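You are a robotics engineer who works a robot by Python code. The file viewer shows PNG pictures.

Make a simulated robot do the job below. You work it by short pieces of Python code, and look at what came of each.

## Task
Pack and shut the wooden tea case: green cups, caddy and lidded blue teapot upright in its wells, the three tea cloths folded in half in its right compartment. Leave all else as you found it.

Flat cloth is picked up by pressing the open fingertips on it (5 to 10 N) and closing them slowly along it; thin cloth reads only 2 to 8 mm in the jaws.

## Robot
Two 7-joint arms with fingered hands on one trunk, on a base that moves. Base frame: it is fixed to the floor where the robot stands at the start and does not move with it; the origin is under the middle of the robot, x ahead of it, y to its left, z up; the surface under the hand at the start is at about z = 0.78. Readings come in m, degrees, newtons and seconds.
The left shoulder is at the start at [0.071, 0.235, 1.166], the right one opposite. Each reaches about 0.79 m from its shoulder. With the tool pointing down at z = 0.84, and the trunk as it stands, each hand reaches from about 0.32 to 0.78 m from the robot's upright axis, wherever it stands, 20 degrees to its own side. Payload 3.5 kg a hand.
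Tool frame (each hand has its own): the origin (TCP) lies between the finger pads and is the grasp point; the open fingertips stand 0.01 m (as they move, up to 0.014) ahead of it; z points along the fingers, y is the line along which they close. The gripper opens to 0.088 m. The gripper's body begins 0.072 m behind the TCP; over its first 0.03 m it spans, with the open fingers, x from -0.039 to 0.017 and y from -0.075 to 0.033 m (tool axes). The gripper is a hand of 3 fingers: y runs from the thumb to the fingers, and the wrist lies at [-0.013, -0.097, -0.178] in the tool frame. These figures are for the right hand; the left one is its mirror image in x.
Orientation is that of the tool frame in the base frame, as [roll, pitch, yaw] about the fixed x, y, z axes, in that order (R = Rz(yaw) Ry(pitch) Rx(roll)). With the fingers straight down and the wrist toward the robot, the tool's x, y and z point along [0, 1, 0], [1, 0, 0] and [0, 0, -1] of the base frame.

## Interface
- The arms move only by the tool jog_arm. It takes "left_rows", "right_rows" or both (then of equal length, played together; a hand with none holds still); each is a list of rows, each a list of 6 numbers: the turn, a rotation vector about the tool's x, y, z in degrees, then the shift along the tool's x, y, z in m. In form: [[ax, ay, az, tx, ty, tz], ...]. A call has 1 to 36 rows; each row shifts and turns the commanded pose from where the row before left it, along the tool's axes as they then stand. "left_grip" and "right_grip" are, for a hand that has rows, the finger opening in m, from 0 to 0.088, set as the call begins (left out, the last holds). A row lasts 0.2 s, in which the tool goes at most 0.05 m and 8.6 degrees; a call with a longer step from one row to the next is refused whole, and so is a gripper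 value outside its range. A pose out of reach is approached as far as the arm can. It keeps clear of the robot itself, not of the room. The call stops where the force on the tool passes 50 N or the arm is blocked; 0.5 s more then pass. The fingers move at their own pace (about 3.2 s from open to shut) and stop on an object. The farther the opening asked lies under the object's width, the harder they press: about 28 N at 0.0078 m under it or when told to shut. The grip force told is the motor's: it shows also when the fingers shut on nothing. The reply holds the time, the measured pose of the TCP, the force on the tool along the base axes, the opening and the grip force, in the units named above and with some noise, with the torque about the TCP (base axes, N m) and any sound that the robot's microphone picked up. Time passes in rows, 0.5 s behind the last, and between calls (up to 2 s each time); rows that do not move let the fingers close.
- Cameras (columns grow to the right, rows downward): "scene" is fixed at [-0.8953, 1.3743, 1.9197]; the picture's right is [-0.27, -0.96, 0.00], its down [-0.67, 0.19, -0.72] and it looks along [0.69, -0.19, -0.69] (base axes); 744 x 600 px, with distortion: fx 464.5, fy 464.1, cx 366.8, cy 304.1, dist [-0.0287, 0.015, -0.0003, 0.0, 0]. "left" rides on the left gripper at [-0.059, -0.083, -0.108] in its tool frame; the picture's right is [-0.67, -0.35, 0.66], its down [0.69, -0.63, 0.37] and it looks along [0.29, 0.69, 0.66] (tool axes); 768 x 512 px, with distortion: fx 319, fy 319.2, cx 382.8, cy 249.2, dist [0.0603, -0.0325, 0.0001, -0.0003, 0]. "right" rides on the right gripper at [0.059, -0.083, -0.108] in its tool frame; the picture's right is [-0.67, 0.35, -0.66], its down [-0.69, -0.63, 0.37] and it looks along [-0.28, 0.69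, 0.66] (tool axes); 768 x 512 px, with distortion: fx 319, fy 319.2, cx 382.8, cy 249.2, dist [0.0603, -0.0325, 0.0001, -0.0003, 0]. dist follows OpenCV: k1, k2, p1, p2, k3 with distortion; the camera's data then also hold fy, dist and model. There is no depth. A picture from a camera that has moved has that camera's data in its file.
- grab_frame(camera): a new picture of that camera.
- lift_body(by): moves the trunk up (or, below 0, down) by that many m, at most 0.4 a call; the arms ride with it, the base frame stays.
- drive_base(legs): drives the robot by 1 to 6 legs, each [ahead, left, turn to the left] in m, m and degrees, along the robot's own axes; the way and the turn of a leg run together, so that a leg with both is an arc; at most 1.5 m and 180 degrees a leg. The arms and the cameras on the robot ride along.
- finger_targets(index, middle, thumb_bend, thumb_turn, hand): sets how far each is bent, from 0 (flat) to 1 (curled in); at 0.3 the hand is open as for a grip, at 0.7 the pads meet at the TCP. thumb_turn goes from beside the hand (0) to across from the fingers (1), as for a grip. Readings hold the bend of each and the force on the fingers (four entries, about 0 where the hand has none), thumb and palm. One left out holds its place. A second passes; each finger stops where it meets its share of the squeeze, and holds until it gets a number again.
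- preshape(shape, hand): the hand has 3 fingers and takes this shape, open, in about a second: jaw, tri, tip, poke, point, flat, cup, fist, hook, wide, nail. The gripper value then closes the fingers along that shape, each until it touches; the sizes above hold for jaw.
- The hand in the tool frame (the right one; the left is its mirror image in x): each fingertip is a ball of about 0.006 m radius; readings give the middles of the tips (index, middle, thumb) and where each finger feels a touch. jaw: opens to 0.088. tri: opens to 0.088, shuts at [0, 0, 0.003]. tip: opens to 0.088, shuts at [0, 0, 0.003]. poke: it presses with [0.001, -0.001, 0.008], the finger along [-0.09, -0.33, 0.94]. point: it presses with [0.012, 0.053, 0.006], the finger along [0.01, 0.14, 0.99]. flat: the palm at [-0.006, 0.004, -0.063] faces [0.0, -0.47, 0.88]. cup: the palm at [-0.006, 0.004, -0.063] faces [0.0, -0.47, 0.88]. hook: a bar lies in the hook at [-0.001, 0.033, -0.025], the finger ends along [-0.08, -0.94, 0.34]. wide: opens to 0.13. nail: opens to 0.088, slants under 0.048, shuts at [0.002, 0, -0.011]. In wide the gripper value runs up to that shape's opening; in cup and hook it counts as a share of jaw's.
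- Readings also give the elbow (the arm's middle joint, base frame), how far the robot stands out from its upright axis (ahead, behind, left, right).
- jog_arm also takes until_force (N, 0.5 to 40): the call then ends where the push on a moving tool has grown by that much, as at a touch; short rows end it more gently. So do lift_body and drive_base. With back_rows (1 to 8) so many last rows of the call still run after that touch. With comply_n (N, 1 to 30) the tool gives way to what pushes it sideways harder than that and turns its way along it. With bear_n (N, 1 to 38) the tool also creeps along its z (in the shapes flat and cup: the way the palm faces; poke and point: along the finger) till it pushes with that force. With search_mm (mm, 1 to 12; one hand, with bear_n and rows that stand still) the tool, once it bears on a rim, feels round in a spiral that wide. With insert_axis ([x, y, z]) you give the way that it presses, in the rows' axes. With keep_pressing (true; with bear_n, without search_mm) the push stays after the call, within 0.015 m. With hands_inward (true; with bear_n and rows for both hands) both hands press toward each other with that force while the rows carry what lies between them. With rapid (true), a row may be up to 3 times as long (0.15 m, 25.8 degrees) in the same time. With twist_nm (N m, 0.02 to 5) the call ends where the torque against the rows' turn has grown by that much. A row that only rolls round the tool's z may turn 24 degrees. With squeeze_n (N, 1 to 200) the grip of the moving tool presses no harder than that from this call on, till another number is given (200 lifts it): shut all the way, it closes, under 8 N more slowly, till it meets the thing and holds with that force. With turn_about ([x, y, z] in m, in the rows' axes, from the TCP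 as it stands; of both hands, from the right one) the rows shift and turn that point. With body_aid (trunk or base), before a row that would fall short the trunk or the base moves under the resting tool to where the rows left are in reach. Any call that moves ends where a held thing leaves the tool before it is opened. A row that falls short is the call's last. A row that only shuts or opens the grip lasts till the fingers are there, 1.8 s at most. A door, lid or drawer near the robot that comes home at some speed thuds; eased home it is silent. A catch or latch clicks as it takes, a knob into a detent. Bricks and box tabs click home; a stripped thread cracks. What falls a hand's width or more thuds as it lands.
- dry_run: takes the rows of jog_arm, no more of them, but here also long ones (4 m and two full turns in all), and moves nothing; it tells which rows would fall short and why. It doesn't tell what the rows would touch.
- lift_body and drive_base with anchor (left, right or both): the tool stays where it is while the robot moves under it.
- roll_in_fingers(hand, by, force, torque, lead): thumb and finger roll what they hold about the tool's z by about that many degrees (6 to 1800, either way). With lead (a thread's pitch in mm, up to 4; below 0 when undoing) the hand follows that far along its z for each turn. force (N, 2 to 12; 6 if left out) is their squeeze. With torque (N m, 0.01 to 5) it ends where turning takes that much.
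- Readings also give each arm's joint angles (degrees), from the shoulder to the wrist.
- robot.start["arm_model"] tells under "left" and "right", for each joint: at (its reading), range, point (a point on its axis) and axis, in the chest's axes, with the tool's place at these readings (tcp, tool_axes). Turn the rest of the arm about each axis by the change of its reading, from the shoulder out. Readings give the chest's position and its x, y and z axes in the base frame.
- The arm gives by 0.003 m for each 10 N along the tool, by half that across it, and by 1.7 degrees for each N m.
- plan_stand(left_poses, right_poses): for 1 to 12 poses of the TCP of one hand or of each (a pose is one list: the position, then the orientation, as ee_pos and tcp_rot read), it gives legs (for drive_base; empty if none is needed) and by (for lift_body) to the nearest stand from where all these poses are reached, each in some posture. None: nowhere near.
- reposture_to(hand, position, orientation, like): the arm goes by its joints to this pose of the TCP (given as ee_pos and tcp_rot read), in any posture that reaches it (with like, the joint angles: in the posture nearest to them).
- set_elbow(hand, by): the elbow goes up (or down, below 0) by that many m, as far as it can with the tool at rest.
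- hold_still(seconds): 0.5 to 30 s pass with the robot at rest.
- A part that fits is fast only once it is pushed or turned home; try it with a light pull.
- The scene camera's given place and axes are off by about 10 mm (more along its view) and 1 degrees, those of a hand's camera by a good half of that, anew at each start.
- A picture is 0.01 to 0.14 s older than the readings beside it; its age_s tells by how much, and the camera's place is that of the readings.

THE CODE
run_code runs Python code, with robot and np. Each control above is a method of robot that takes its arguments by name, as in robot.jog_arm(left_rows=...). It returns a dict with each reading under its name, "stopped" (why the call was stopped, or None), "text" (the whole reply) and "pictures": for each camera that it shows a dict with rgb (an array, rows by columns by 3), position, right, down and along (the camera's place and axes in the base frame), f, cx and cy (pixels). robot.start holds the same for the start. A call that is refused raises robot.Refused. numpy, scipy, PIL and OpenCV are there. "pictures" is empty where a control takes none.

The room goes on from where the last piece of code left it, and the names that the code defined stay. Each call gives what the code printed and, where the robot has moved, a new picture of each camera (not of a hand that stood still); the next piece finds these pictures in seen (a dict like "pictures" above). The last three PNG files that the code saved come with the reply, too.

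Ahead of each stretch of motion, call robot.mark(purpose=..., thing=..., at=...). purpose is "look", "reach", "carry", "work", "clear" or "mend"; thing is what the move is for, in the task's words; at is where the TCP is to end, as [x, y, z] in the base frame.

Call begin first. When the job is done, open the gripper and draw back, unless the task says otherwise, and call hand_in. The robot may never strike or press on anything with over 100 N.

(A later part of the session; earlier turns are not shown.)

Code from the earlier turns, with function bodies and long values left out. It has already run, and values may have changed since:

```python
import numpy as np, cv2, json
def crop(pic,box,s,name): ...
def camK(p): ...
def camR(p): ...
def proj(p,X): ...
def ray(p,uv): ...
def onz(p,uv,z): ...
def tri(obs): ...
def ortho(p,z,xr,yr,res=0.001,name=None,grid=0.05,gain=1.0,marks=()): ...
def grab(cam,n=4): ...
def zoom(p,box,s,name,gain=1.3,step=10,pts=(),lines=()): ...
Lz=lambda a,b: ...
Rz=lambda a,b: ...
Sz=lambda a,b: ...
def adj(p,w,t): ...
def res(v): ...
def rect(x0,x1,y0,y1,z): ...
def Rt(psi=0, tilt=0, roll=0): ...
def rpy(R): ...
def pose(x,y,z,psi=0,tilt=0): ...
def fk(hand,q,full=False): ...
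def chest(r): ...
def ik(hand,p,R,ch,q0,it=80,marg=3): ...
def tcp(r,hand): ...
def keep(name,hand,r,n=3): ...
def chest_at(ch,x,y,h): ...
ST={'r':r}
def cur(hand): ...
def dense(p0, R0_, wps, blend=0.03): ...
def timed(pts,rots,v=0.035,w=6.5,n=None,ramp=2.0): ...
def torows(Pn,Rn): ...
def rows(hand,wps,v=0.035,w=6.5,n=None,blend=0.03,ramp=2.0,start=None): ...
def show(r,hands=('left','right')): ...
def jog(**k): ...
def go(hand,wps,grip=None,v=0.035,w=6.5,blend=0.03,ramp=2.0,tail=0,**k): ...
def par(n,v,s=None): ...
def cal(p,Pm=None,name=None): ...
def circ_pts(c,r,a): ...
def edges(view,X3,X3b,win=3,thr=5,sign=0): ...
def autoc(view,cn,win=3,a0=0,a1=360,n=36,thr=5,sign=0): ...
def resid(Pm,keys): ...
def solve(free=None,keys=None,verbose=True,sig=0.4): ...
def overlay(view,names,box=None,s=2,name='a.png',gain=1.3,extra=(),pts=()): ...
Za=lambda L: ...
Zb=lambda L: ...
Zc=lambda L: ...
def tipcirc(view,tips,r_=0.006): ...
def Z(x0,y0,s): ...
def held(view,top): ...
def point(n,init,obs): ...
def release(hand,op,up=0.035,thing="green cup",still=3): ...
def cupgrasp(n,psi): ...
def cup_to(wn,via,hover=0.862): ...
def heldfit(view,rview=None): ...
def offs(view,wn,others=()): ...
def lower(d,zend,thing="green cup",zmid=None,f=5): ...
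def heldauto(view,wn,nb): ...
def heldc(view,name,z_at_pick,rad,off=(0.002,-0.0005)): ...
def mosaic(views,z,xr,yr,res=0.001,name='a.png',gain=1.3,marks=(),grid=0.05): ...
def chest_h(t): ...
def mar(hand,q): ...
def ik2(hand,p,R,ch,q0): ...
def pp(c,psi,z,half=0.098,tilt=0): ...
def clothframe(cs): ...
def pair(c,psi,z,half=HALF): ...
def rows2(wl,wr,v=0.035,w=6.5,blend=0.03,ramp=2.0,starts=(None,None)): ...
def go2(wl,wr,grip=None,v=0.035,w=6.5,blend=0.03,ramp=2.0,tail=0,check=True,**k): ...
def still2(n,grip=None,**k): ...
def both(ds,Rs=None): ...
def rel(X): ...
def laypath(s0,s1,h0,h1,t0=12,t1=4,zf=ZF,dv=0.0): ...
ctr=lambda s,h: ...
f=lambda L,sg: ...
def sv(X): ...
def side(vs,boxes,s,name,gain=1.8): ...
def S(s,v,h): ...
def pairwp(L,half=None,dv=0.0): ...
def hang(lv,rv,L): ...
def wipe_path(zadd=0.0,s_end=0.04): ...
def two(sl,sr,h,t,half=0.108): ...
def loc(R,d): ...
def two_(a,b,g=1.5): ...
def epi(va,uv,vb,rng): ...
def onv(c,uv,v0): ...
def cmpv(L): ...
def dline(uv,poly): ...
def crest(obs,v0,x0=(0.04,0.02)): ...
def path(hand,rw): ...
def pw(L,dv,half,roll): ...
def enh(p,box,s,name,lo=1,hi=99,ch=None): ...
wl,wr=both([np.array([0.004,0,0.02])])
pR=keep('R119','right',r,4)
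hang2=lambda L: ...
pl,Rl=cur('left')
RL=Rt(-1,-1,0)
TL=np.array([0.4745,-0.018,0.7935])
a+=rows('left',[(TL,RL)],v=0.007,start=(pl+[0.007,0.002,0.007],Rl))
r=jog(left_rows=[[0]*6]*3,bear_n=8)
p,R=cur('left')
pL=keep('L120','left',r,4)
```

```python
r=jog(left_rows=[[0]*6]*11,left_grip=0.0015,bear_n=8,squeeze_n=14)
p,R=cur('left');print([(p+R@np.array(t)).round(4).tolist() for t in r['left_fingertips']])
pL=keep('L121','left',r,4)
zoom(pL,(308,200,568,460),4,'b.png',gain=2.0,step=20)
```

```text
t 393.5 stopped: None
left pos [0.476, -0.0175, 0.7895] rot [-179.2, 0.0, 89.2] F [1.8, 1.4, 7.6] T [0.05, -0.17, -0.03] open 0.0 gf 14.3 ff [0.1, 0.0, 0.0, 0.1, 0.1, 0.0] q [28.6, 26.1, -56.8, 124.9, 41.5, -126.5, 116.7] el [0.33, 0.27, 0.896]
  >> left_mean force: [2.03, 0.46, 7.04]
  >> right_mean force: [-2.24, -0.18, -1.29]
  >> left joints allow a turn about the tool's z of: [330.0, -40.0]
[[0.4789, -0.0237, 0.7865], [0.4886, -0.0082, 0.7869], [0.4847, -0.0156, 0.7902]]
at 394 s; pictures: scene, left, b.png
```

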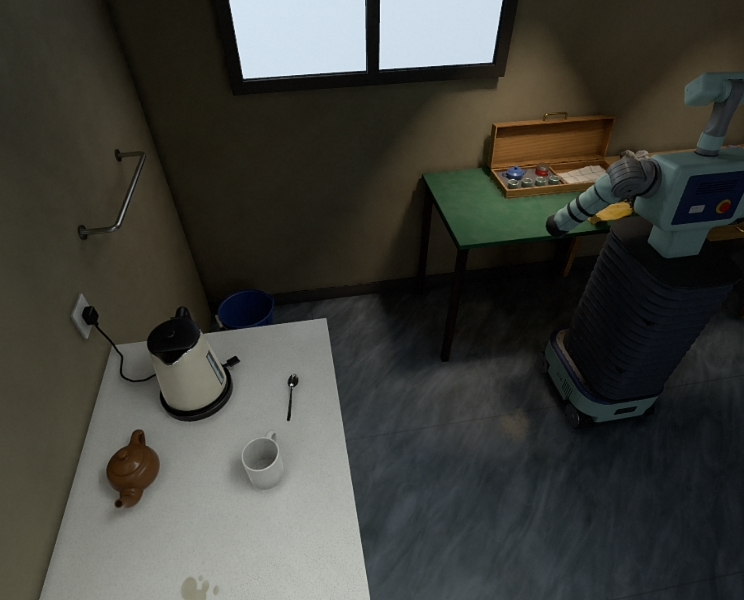

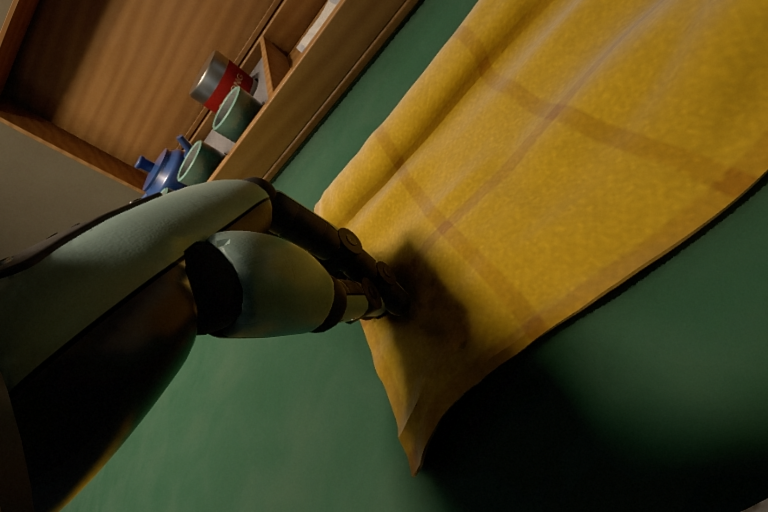

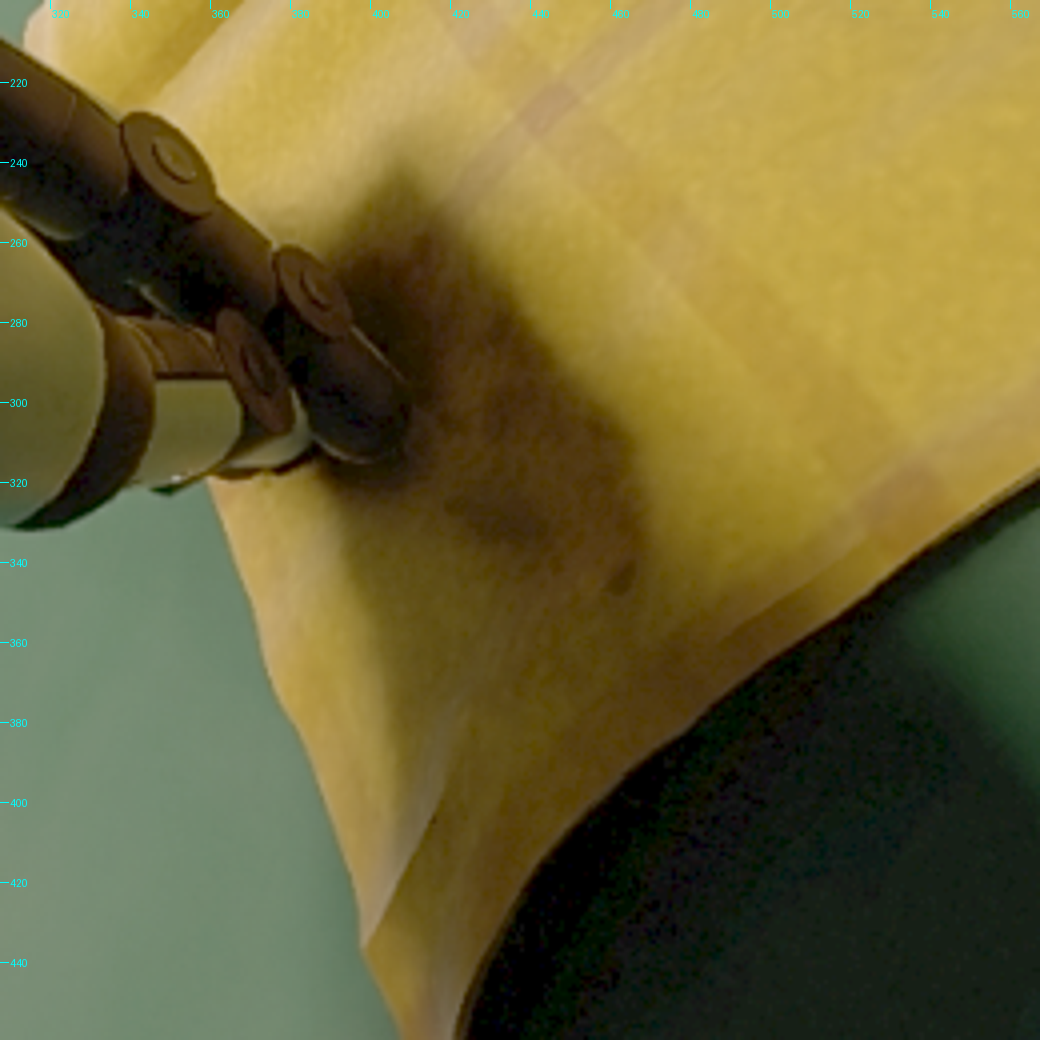

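```python
c=cal('L121')
for n,uv in [('corner',(415,474)),('edge',(440,418)),('edge2',(462,392)),('edge3',(543,333)),('side',(375,362)),('side2',(362,325))]:
    print(n,onz(c,uv,0.786)[0].round(4))
pR=keep('R121','right',r,4)
mosaic(['R121','L121'],0.786,(0.40,0.66),(-0.30,0.06),res=0.00035,name='c.png',gain=1.5)
```

```text
corner [0.4222 0.0012 0.786 ]
edge [ 0.431  -0.0167  0.786 ]
edge2 [ 0.4331 -0.0286  0.786 ]
edge3 [ 0.4321 -0.0619  0.786 ]
side [ 0.4642 -0.0004  0.786 ]
side2 [ 0.4837 -0.0012  0.786 ]
at 394 s; pictures: c.png
```

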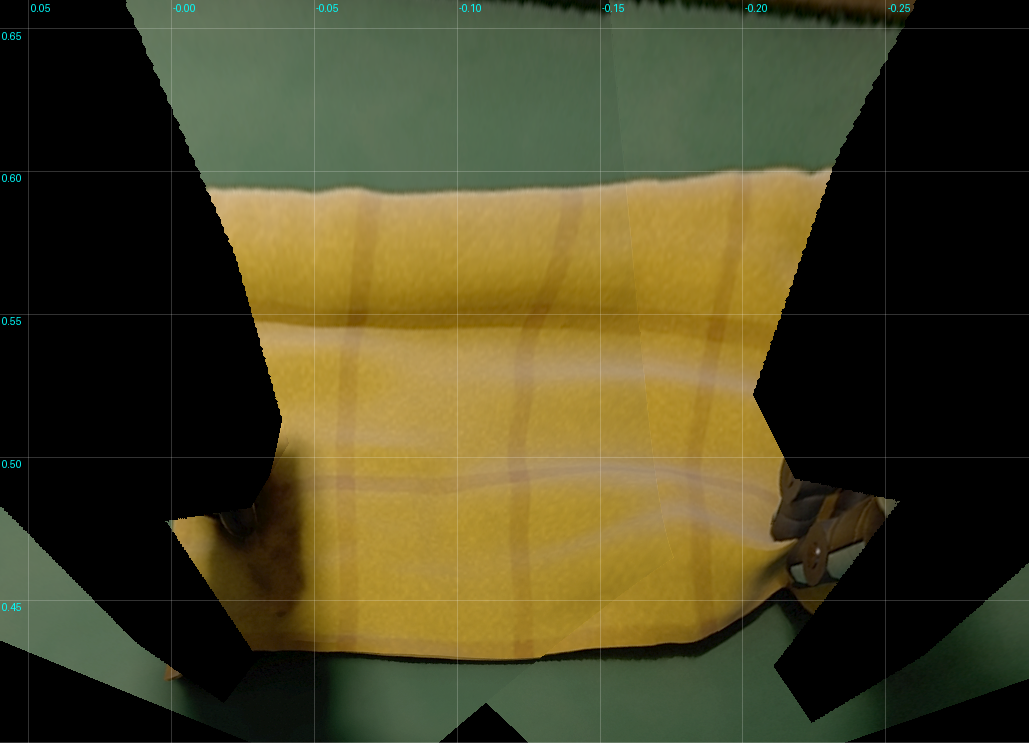

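```python
pl,Rl=cur('left')
RL=Rt(-1,0.4,0);TL=np.array([0.4635,-0.021,0.7935])
robot.mark(purpose='mend',thing='yellow tea cloth',at=[float(x) for x in TL])
up=np.array([0,0,0.014])
a=rows('left',[(pl+up,Rl,0.004),(TL+[0,0,0.012],RL,0.004),(TL,RL)],v=0.007)
print(len(a))
r=jog(left_rows=a[:2]);r=jog(left_rows=a[2:],left_grip=0.036)
print(r['left_fingertips'])
r=jog(left_rows=[[0]*6]*4,bear_n=11)
print(r['left_fingertips'])
p,R=cur('left');print([(p+R@np.array(t)).round(4).tolist() for t in r['left_fingertips']])
pL=keep('L122','left',r,4)
zoom(pL,(308,200,568,460),4,'b.png',gain=2.0,step=20)
```

```text
8
t 394.4 stopped: None
left pos [0.4746, -0.0177, 0.7927] rot [-178.9, 0.0, 89.1] F [0.5, 0.4, 0.0] T [0.06, -0.02, -0.2] open 0.0 gf 8.3 ff [0.0, 0.1, 0.1, 0.0, 0.0, 0.0] q [28.3, 25.6, -56.2, 125.5, 42.3, -127.7, 116.6] el [0.328, 0.268, 0.895]
  >> left joints allow a turn about the tool's z of: [330.0, -40.0]
t 396.0 stopped: None
left pos [0.4621, -0.0215, 0.7908] rot [179.9, -0.1, 88.6] F [-1.5, 0.5, 2.0] T [0.15, -0.2, 0.14] open 0.0352 gf 0.1 ff [0.1, 0.0, 0.0, 0.0, 0.0, 0.0] q [26.9, 24.9, -58.4, 126.5, 39.2, -128.5, 117.3] el [0.32, 0.266, 0.89]
  >> left joints allow a turn about the tool's z of: [340.0, -40.0]
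[[-0.0052, 0.024, 0.0048], [0.0092, 0.0242, 0.0035], [-0.0002, -0.0253, 0.0032]]
t 396.9 stopped: None
left pos [0.4622, -0.0216, 0.7904] rot [179.8, -0.1, 88.6] F [-1.1, 0.8, 10.1] T [0.06, -0.01, 0.14] open 0.0361 gf 0.1 ff [0.0, 0.0, 0.1, 0.0, 0.1, 0.0] q [27.0, 25.0, -58.5, 126.4, 39.0, -128.0, 117.2] el [0.321, 0.267, 0.891]
  >> left_mean force: [-1.02, 0.35, 8.18]
  >> right_mean force: [-2.21, -0.23, -1.28]
  >> left joints allow a turn about the tool's z of: [100.0, -40.0]
[[-0.0049, 0.0239, 0.0024], [0.0092, 0.0242, 0.0035], [-0.0002, -0.0253, 0.0032]]
[[0.486, -0.0271, 0.7881], [0.4866, -0.013, 0.787], [0.4369, -0.0212, 0.7871]]
at 397 s; pictures: scene, left, b.png
```

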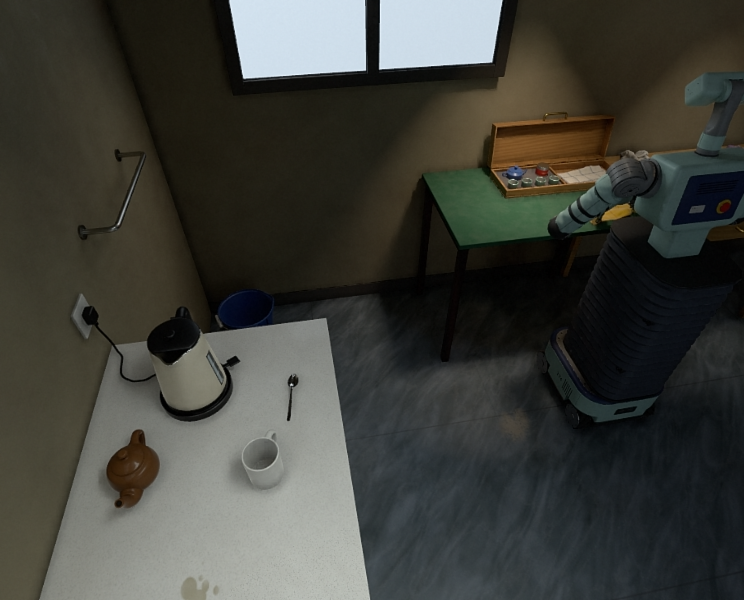

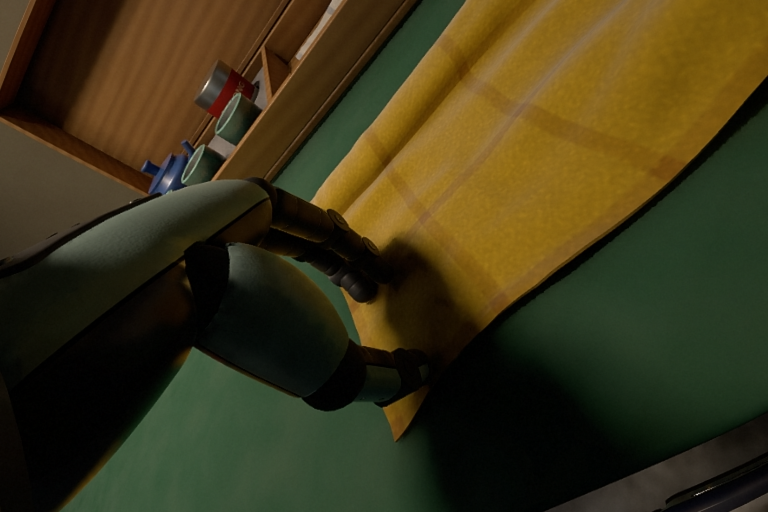

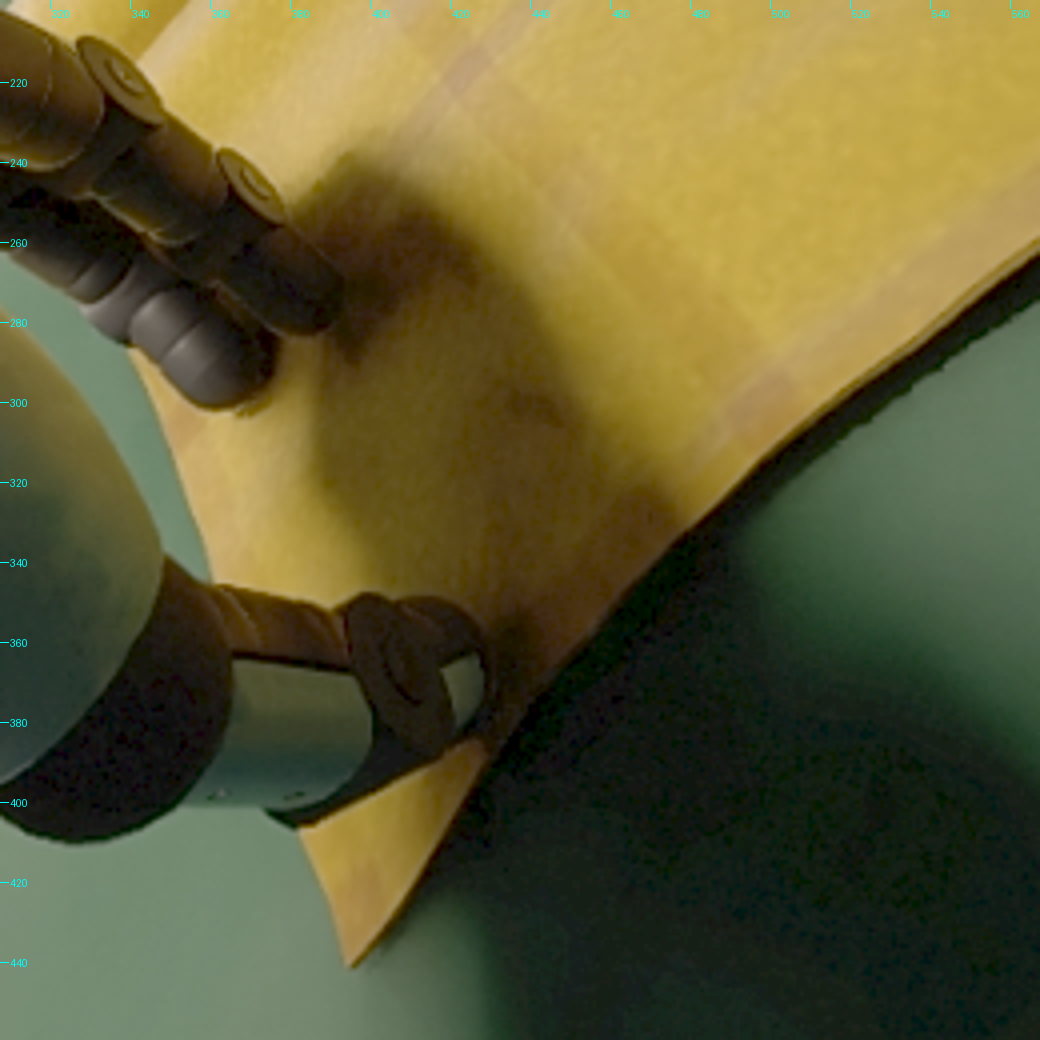

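```python
r=jog(left_rows=[[0]*6]*4,left_grip=0.018,bear_n=10,squeeze_n=20)
p,R=cur('left');print([(p+R@np.array(t)).round(4).tolist() for t in r['left_fingertips']])
pL=keep('L123','left',r,4)
zoom(pL,(308,200,568,460),4,'b.png',gain=2.0,step=20)
```

```text
t 398.6 stopped: stopped in row 3 (left hand): the held thing left the tool; the commanded pose is now the measured one
left pos [0.4625, -0.0211, 0.7888] rot [179.8, -0.1, 88.6] F [-0.2, -0.3, 0.8] T [0.01, -0.16, 0.0] open 0.012 gf 18.2 ff [0.0, 0.0, 0.0, 0.0, 0.0, 0.0] q [27.0, 25.1, -58.6, 126.2, 38.7, -127.6, 117.1] el [0.321, 0.267, 0.891]
  >> left_mean force: [-0.14, -1.35, 3.32]
  >> right_mean force: [-1.79, -0.17, -0.87]
  >> left joints allow a turn about the tool's z of: [340.0, -40.0]
  >> stopped in row 3 (left hand): the held thing left the tool; the commanded pose is now the measured one
[[0.467, -0.0262, 0.788], [0.4749, -0.0112, 0.7866], [0.4597, -0.022, 0.7895]]
at 399 s; pictures: scene, left, b.png
```

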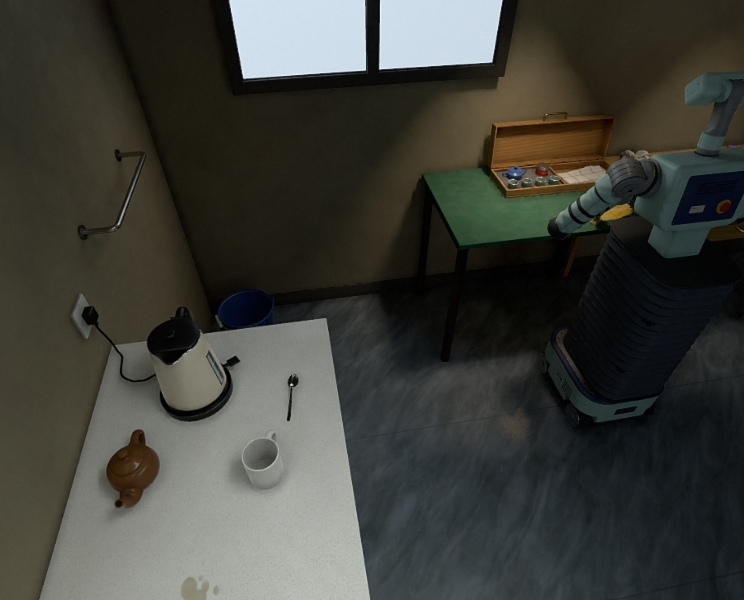

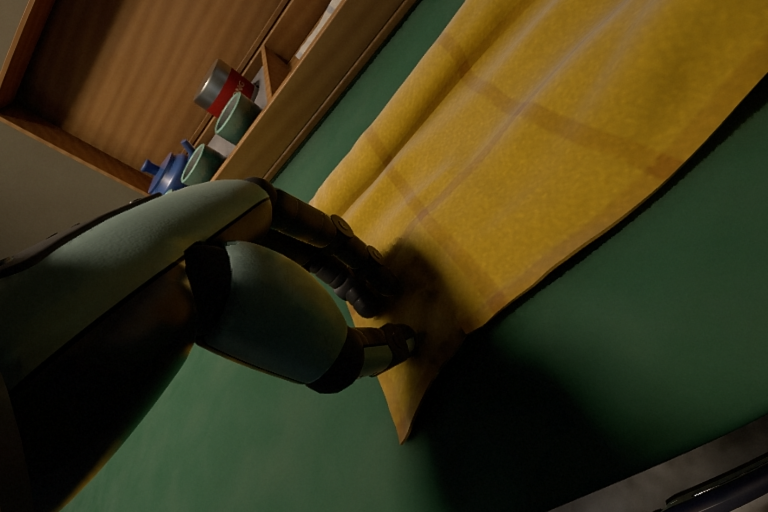

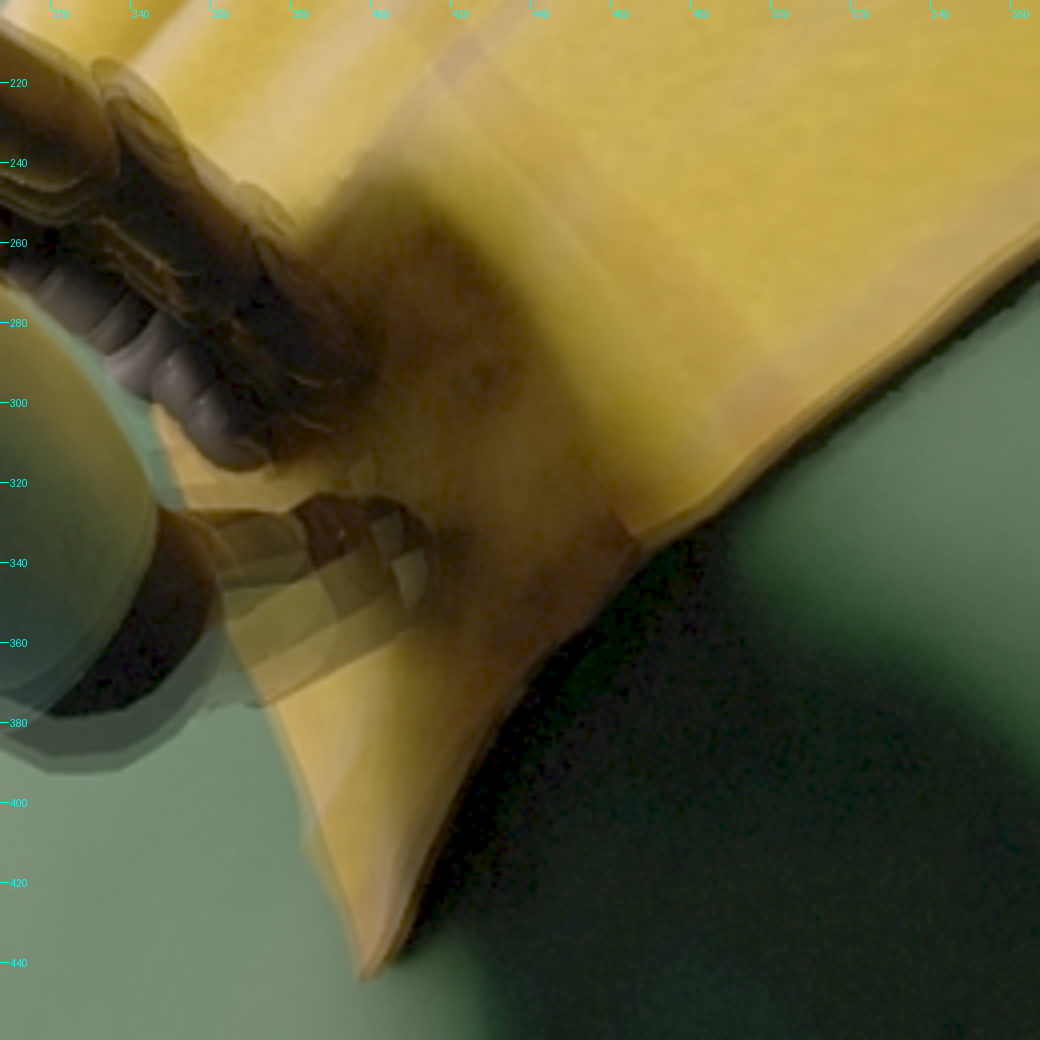

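```python
r=robot.hold_still(seconds=0.5) if False else ST['r']
pl,Rl=cur('left')
RL=Rt(-1,9,0);tip=np.array([0,-0.037,0.002])
th=np.array([0.4395,-0.021,0.7905]);TL=th-RL@tip
robot.mark(purpose='mend',thing='yellow tea cloth',at=[float(x) for x in TL+[0.025,0,0]])
a=rows('left',[(pl+[0,0,0.016],Rt(-1,2,0),0.005),(TL+[0,0,0.012],RL,0.005),(TL,RL)],v=0.007,w=3)
print(len(a),robot.dry_run(left_rows=a)['text'])
a=[loc(Rl,np.array([0,0,0.005]))]*2
r=jog(left_rows=a)
a=rows('left',[(TL+[0,0,0.012],RL,0.005),(TL,RL)],v=0.006,w=2.5)
r=jog(left_rows=a+[[0]*6],left_grip=0.06)
p,R=cur('left');print([(p+R@np.array(t)).round(4).tolist() for t in r['left_fingertips']])
pL=keep('L124','left',r,3)
zoom(pL,(308,200,568,460),4,'b.png',gain=2.0,step=20)
```

```text
9 every row is in reach
left fingertips at the last pose, as now bent (base frame): [[0.494, -0.027, 0.797], [0.491, -0.013, 0.796], [0.463, -0.022, 0.793]]
t 400.4 stopped: None
left pos [0.4624, -0.0213, 0.7982] rot [179.9, -0.1, 88.6] F [-0.2, 0.1, 0.8] T [0.06, -0.06, -0.11] open 0.0175 gf 0.0 ff [0.1, 0.1, 0.0, 0.0, 0.0, 0.0] q [26.4, 24.1, -57.0, 127.5, 40.1, -130.4, 116.8] el [0.318, 0.263, 0.888]
  >> left joints allow a turn about the tool's z of: [340.0, -40.0]
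t 402.3 stopped: None
left pos [0.4762, -0.0217, 0.7982] rot [171.1, 0.0, 89.2] F [0.3, 0.0, 2.0] T [0.24, 0.26, 0.05] open 0.0591 gf 0.1 ff [0.1, 0.0, 0.1, 0.0, 0.0, 0.0] q [29.1, 27.0, -63.6, 126.8, 29.4, -125.6, 120.1] el [0.331, 0.273, 0.897]
  >> left joints allow a turn about the tool's z of: [120.0, -50.0]
[[0.5113, -0.0267, 0.801], [0.512, -0.0134, 0.801], [0.4394, -0.0207, 0.7903]]
at 402 s; pictures: scene, left, b.png
```

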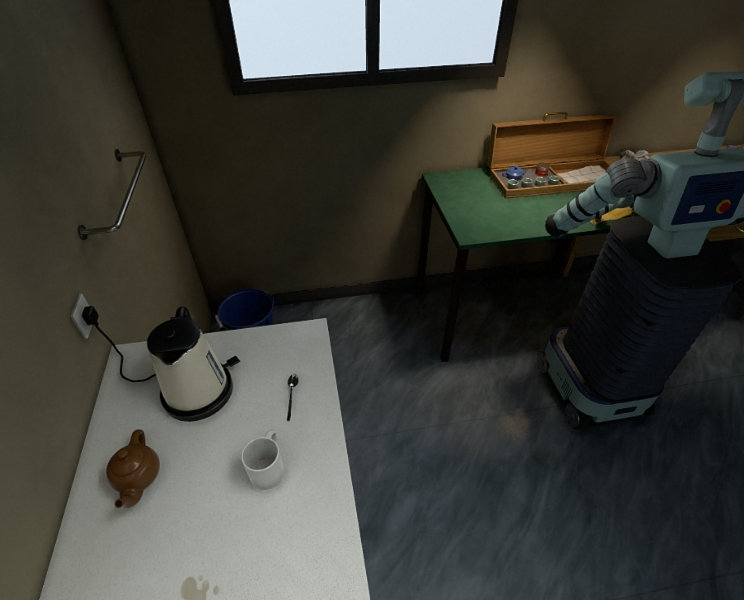

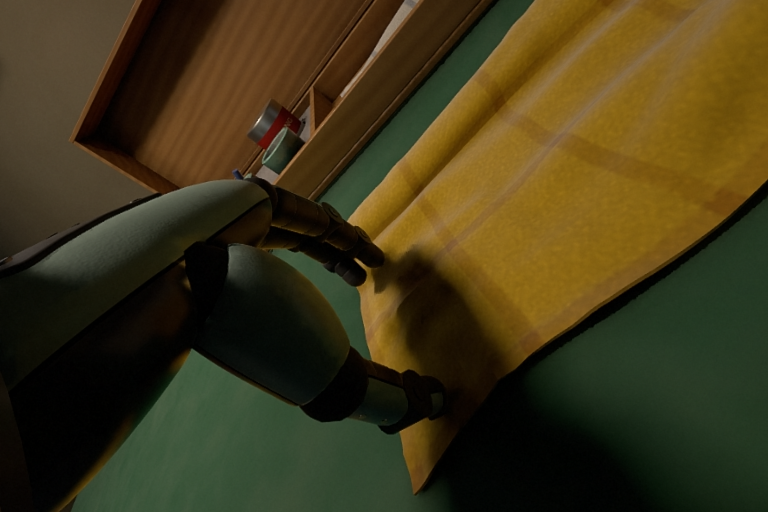

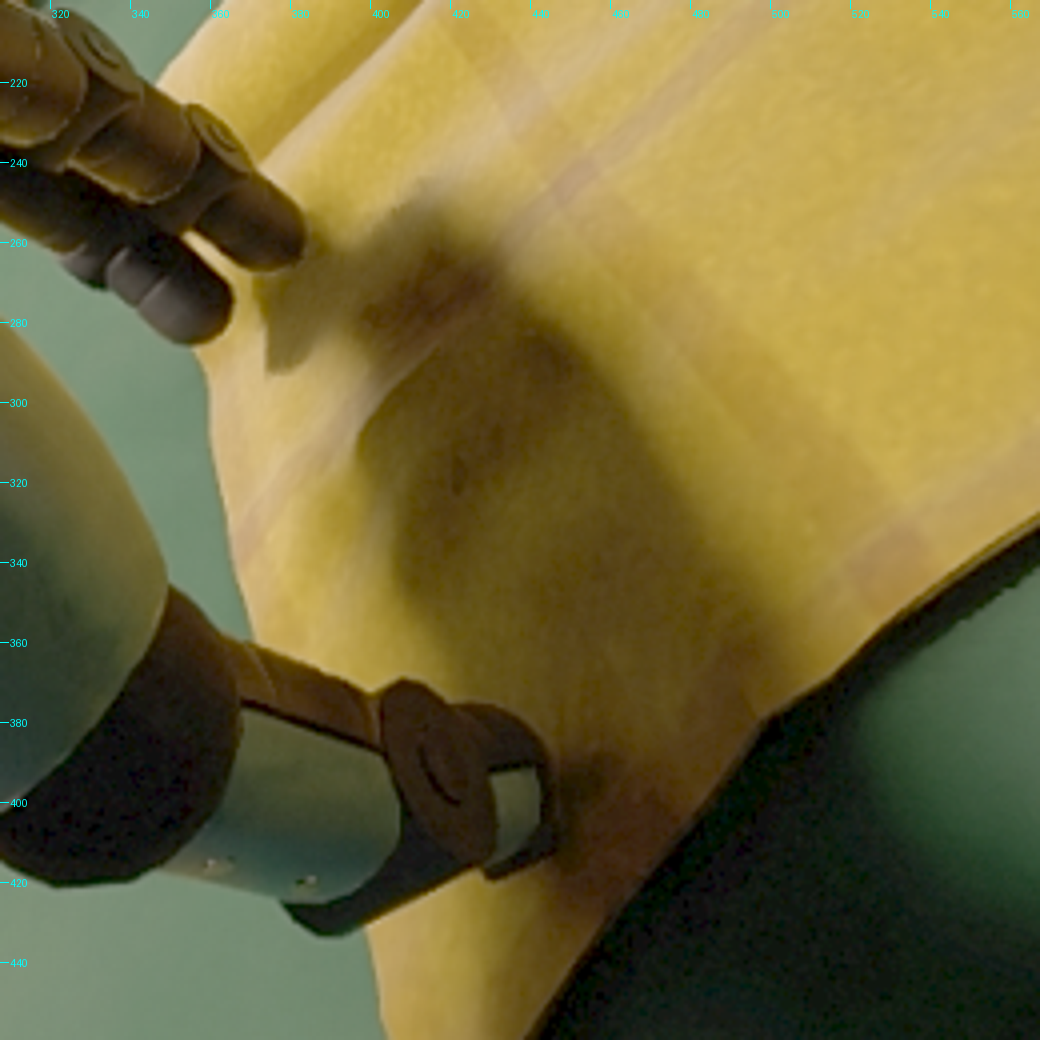

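```python
pl,Rl=cur('left')
w=[0,0,0.002,0.004,0.005,0.005,0.005,0.004]
a=[loc(Rl,np.array([x,0,0])) for x in w];a[0]=loc(Rl,np.array([0,0,-0.0015]))
r=jog(left_rows=a,bear_n=4.5)
p,R=cur('left');print([(p+R@np.array(t)).round(4).tolist() for t in r['left_fingertips']])
pL=keep('L125','left',r,3);pR=keep('R125','right',r,3)
zoom(pL,(308,200,568,460),4,'b.png',gain=2.0,step=20)
zoom(pR,(0,0,300,260),3.6,'a.png',gain=1.8,step=20)
```

```text
t 404.4 stopped: None
left pos [0.5005, -0.0215, 0.7962] rot [171.4, 0.1, 89.2] F [-2.1, -0.1, 1.6] T [0.21, -0.08, -0.04] open 0.0628 gf 0.0 ff [0.0, 0.0, 0.0, 0.0, 0.0, 0.0] q [31.8, 28.0, -61.7, 123.6, 30.6, -121.1, 117.9] el [0.345, 0.274, 0.906]
  >> left joints allow a turn about the tool's z of: [110.0, -50.0]
[[0.5356, -0.0265, 0.7988], [0.5363, -0.0132, 0.7988], [0.4629, -0.0209, 0.7878]]
at 405 s; pictures: scene, left, b.png, a.png
```

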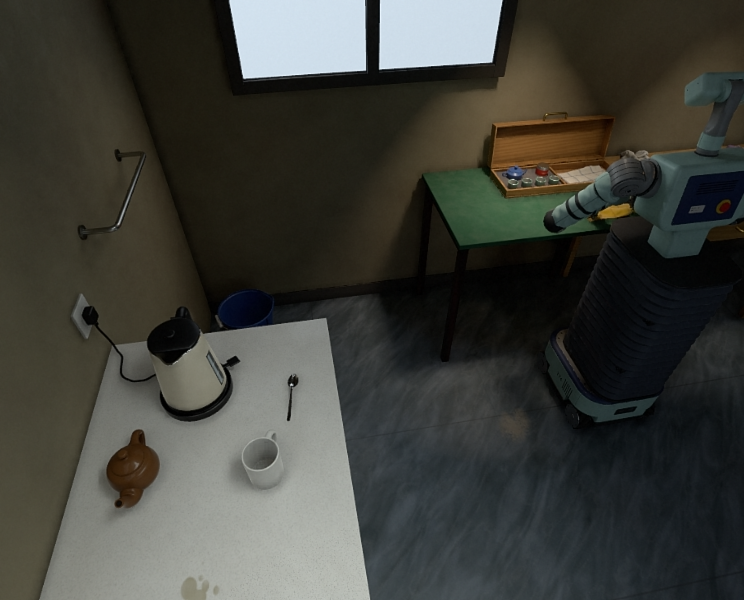

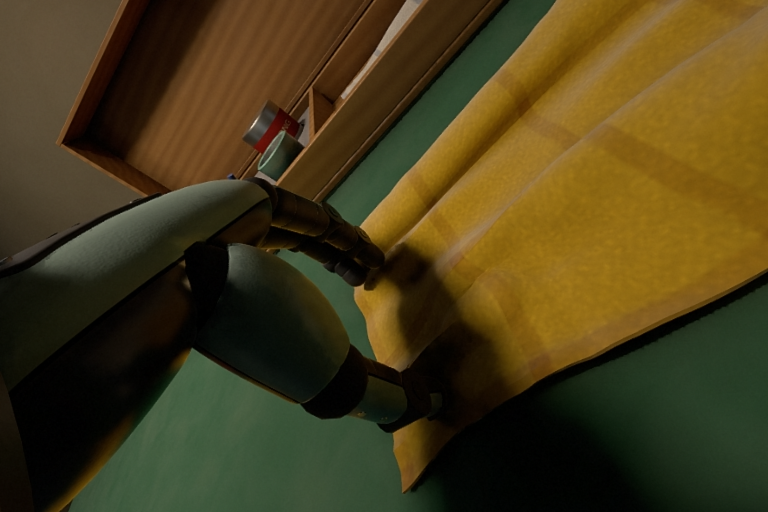

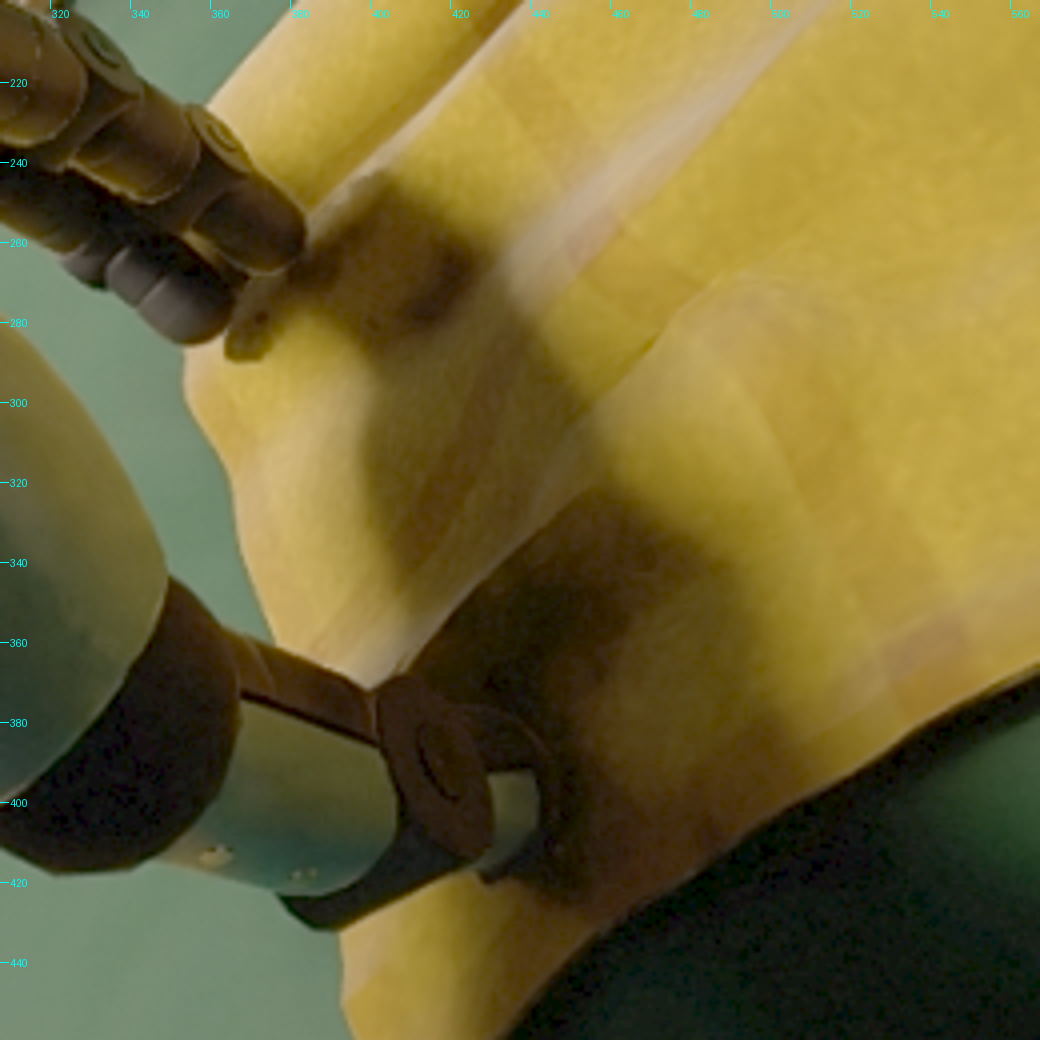

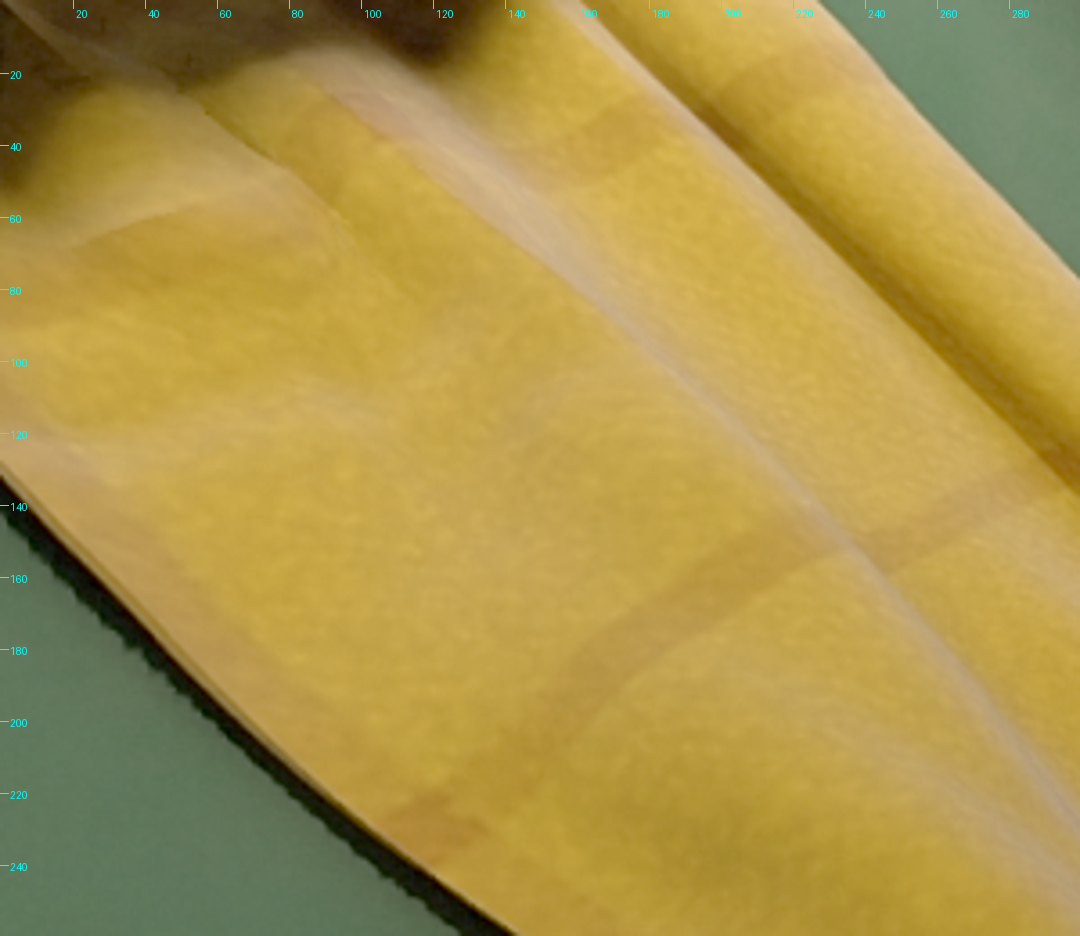

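```python
print(tri([(cal('L125'),(470,286)),(cal('R125'),(58,32))]),tri([(cal('L125'),(456,260)),(cal('R125'),(97,30))]))
pl,Rl=cur('left')
a=rows('left',[(np.array([0.4775,-0.0215,0.7905]),Rt(-1,3,0))],n=11,ramp=0.5)
a=[[0]*6]*0+a+[[0]*6]*3
print(len(a),np.round(np.array(a)[:,3:],4).tolist())
r=jog(left_rows=a,left_grip=0.0015,squeeze_n=12)
p,R=cur('left');print([(p+R@np.array(t)).round(4).tolist() for t in r['left_fingertips']])
pL=keep('L126','left',r,3);pR=keep('R126','right',r,3)
zoom(pL,(308,200,568,460),4,'b.png',gain=2.0,step=20)
```

```text
(array([ 0.4801, -0.0589,  0.7978]), [array([-1.1, -0.9]), array([-0.9,  1. ])]) (array([ 0.4945, -0.0604,  0.7969]), [array([-0.2, -0.2]), array([-0.1,  0.2])])
14 [[-0.0, -0.0021, 0.0002], [-0.0, -0.0021, 0.0002], [-0.0, -0.0021, 0.0002], [-0.0, -0.0021, 0.0003], [-0.0, -0.0021, 0.0003], [-0.0, -0.0021, 0.0003], [-0.0, -0.0021, 0.0003], [-0.0, -0.0021, 0.0003], [-0.0, -0.0021, 0.0004], [-0.0, -0.0021, 0.0004], [-0.0, -0.0021, 0.0004], [0.0, 0.0, 0.0], [0.0, 0.0, 0.0], [0.0, 0.0, 0.0]]
t 407.8 stopped: None
left pos [0.4778, -0.0213, 0.7918] rot [176.7, -0.2, 88.7] F [-2.8, -1.0, 8.4] T [0.25, 0.12, -0.02] open 0.0 gf 12.0 ff [0.0, 0.1, 0.0, 0.1, 0.0, 0.0] q [28.7, 26.1, -59.3, 125.1, 35.6, -124.9, 116.5] el [0.329, 0.27, 0.896]
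  >> left_mean force: [-2.18, 0.48, 7.99]
  >> right_mean force: [-0.8, 0.9, -1.37]
  >> left joints allow a turn about the tool's z of: [90.0, -50.0]
[[0.4784, -0.0274, 0.789], [0.4792, -0.0127, 0.7886], [0.4671, -0.0213, 0.7874]]
at 408 s; pictures: scene, left, b.png
```

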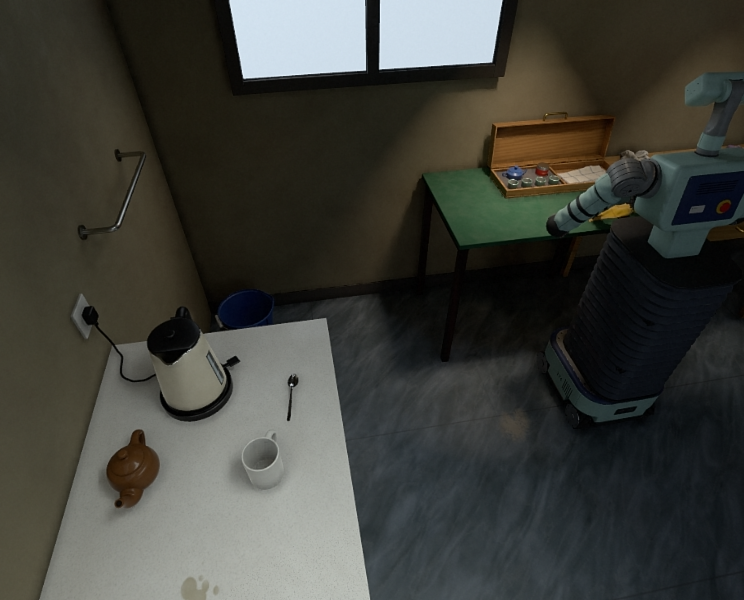

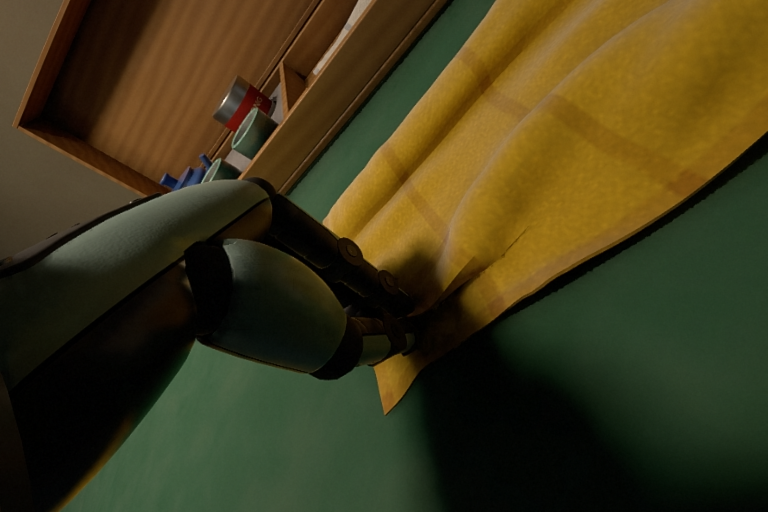

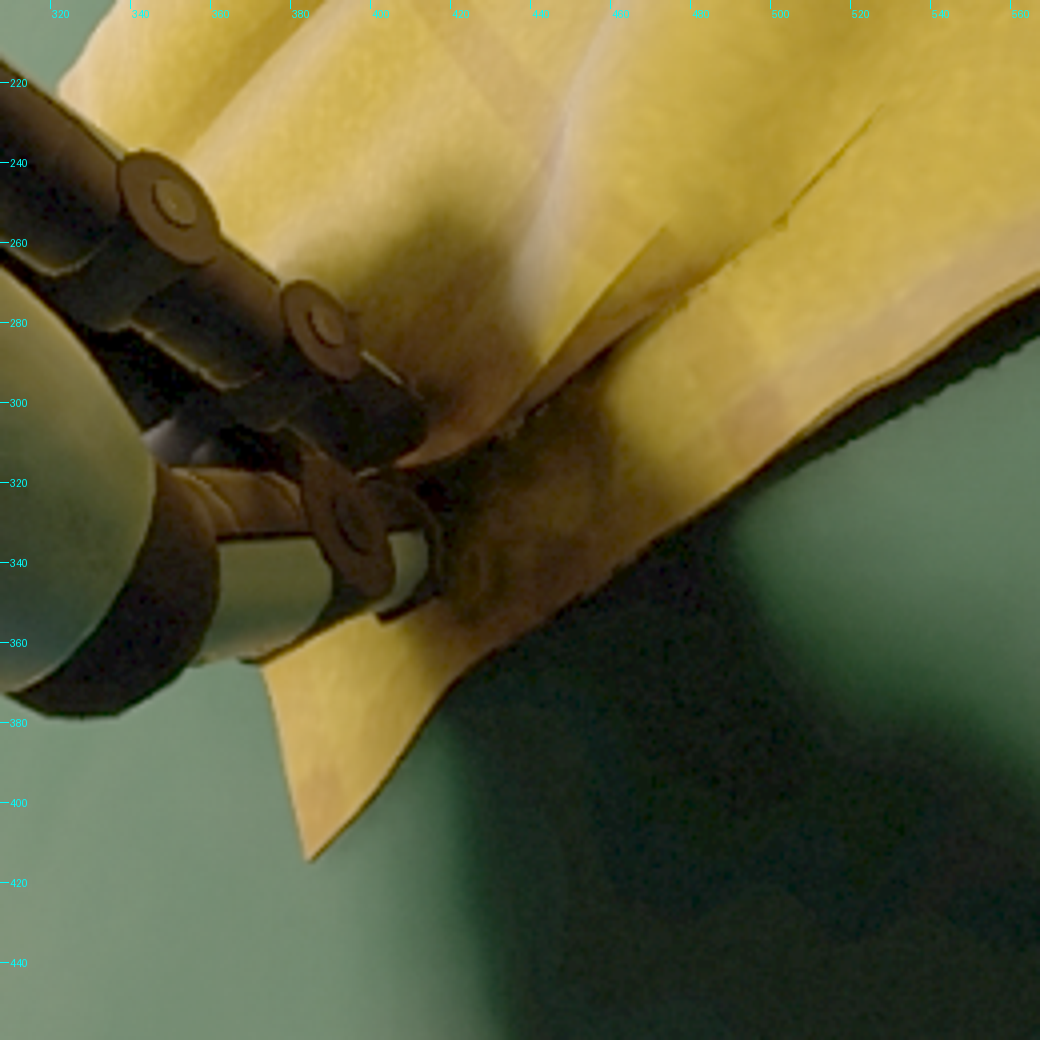

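```python
robot.mark(purpose='carry',thing='yellow tea cloth',at=[0.49,-0.212,0.86])
pl,Rl=cur('left');pr,Rr=cur('right')
wl=[(pl+[0,0,0.02],Rt(-1,3,0),0.01),(np.array([0.503,-0.0215,0.862]),Rt(-3,0,0))]
wr=[(np.array([0.488,-0.212,0.862]),Rt(-3,0,0))]
r=go2(wl,wr,v=0.016)
print(r['left_fingertips'],r['right_fingertips'])
pL=keep('L127','left',r,3);pR=keep('R127','right',r,3)
zoom(pL,(308,0,768,512),2,'b.png',gain=1.8,step=20)
zoom(pR,(0,0,460,512),2,'a.png',gain=1.8,step=20)
```

```text
t 409.7 stopped: None
left pos [0.5038, -0.0209, 0.86] rot [179.7, -0.2, 87.1] F [-0.8, 1.0, -0.3] T [-0.05, -0.01, -0.34] open 0.0 gf 12.4 ff [0.0, 0.1, 0.0, 0.1, 0.1, 0.0] q [30.9, 19.6, -44.7, 128.9, 53.7, -141.8, 113.1] el [0.341, 0.237, 0.894]
right pos [0.4886, -0.2116, 0.8623] rot [179.7, 0.0, 87.1] F [-2.8, 1.6, -1.4] T [-0.07, -0.46, -0.21] open 0.0 gf 14.1 ff [0.0, 0.0, 0.1, 0.0, 0.1, 0.1] q [24.0, 27.6, -33.9, 134.2, 52.4, -127.0, 91.3] el [0.237, -0.416, 0.897]
  >> left joints allow a turn about the tool's z of: [330.0, -30.0]
  >> right joints allow a turn about the tool's z of: [40.0, -320.0]
[[-0.0053, 0.0012, 0.0031], [0.0096, 0.0012, 0.0039], [0.0, -0.0102, 0.0037]] [[0.0048, -0.0019, 0.0026], [-0.01, -0.0042, 0.0027], [0.0, -0.0122, 0.0019]]
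at 410 s; pictures: scene, right, left, b.png, a.png
```

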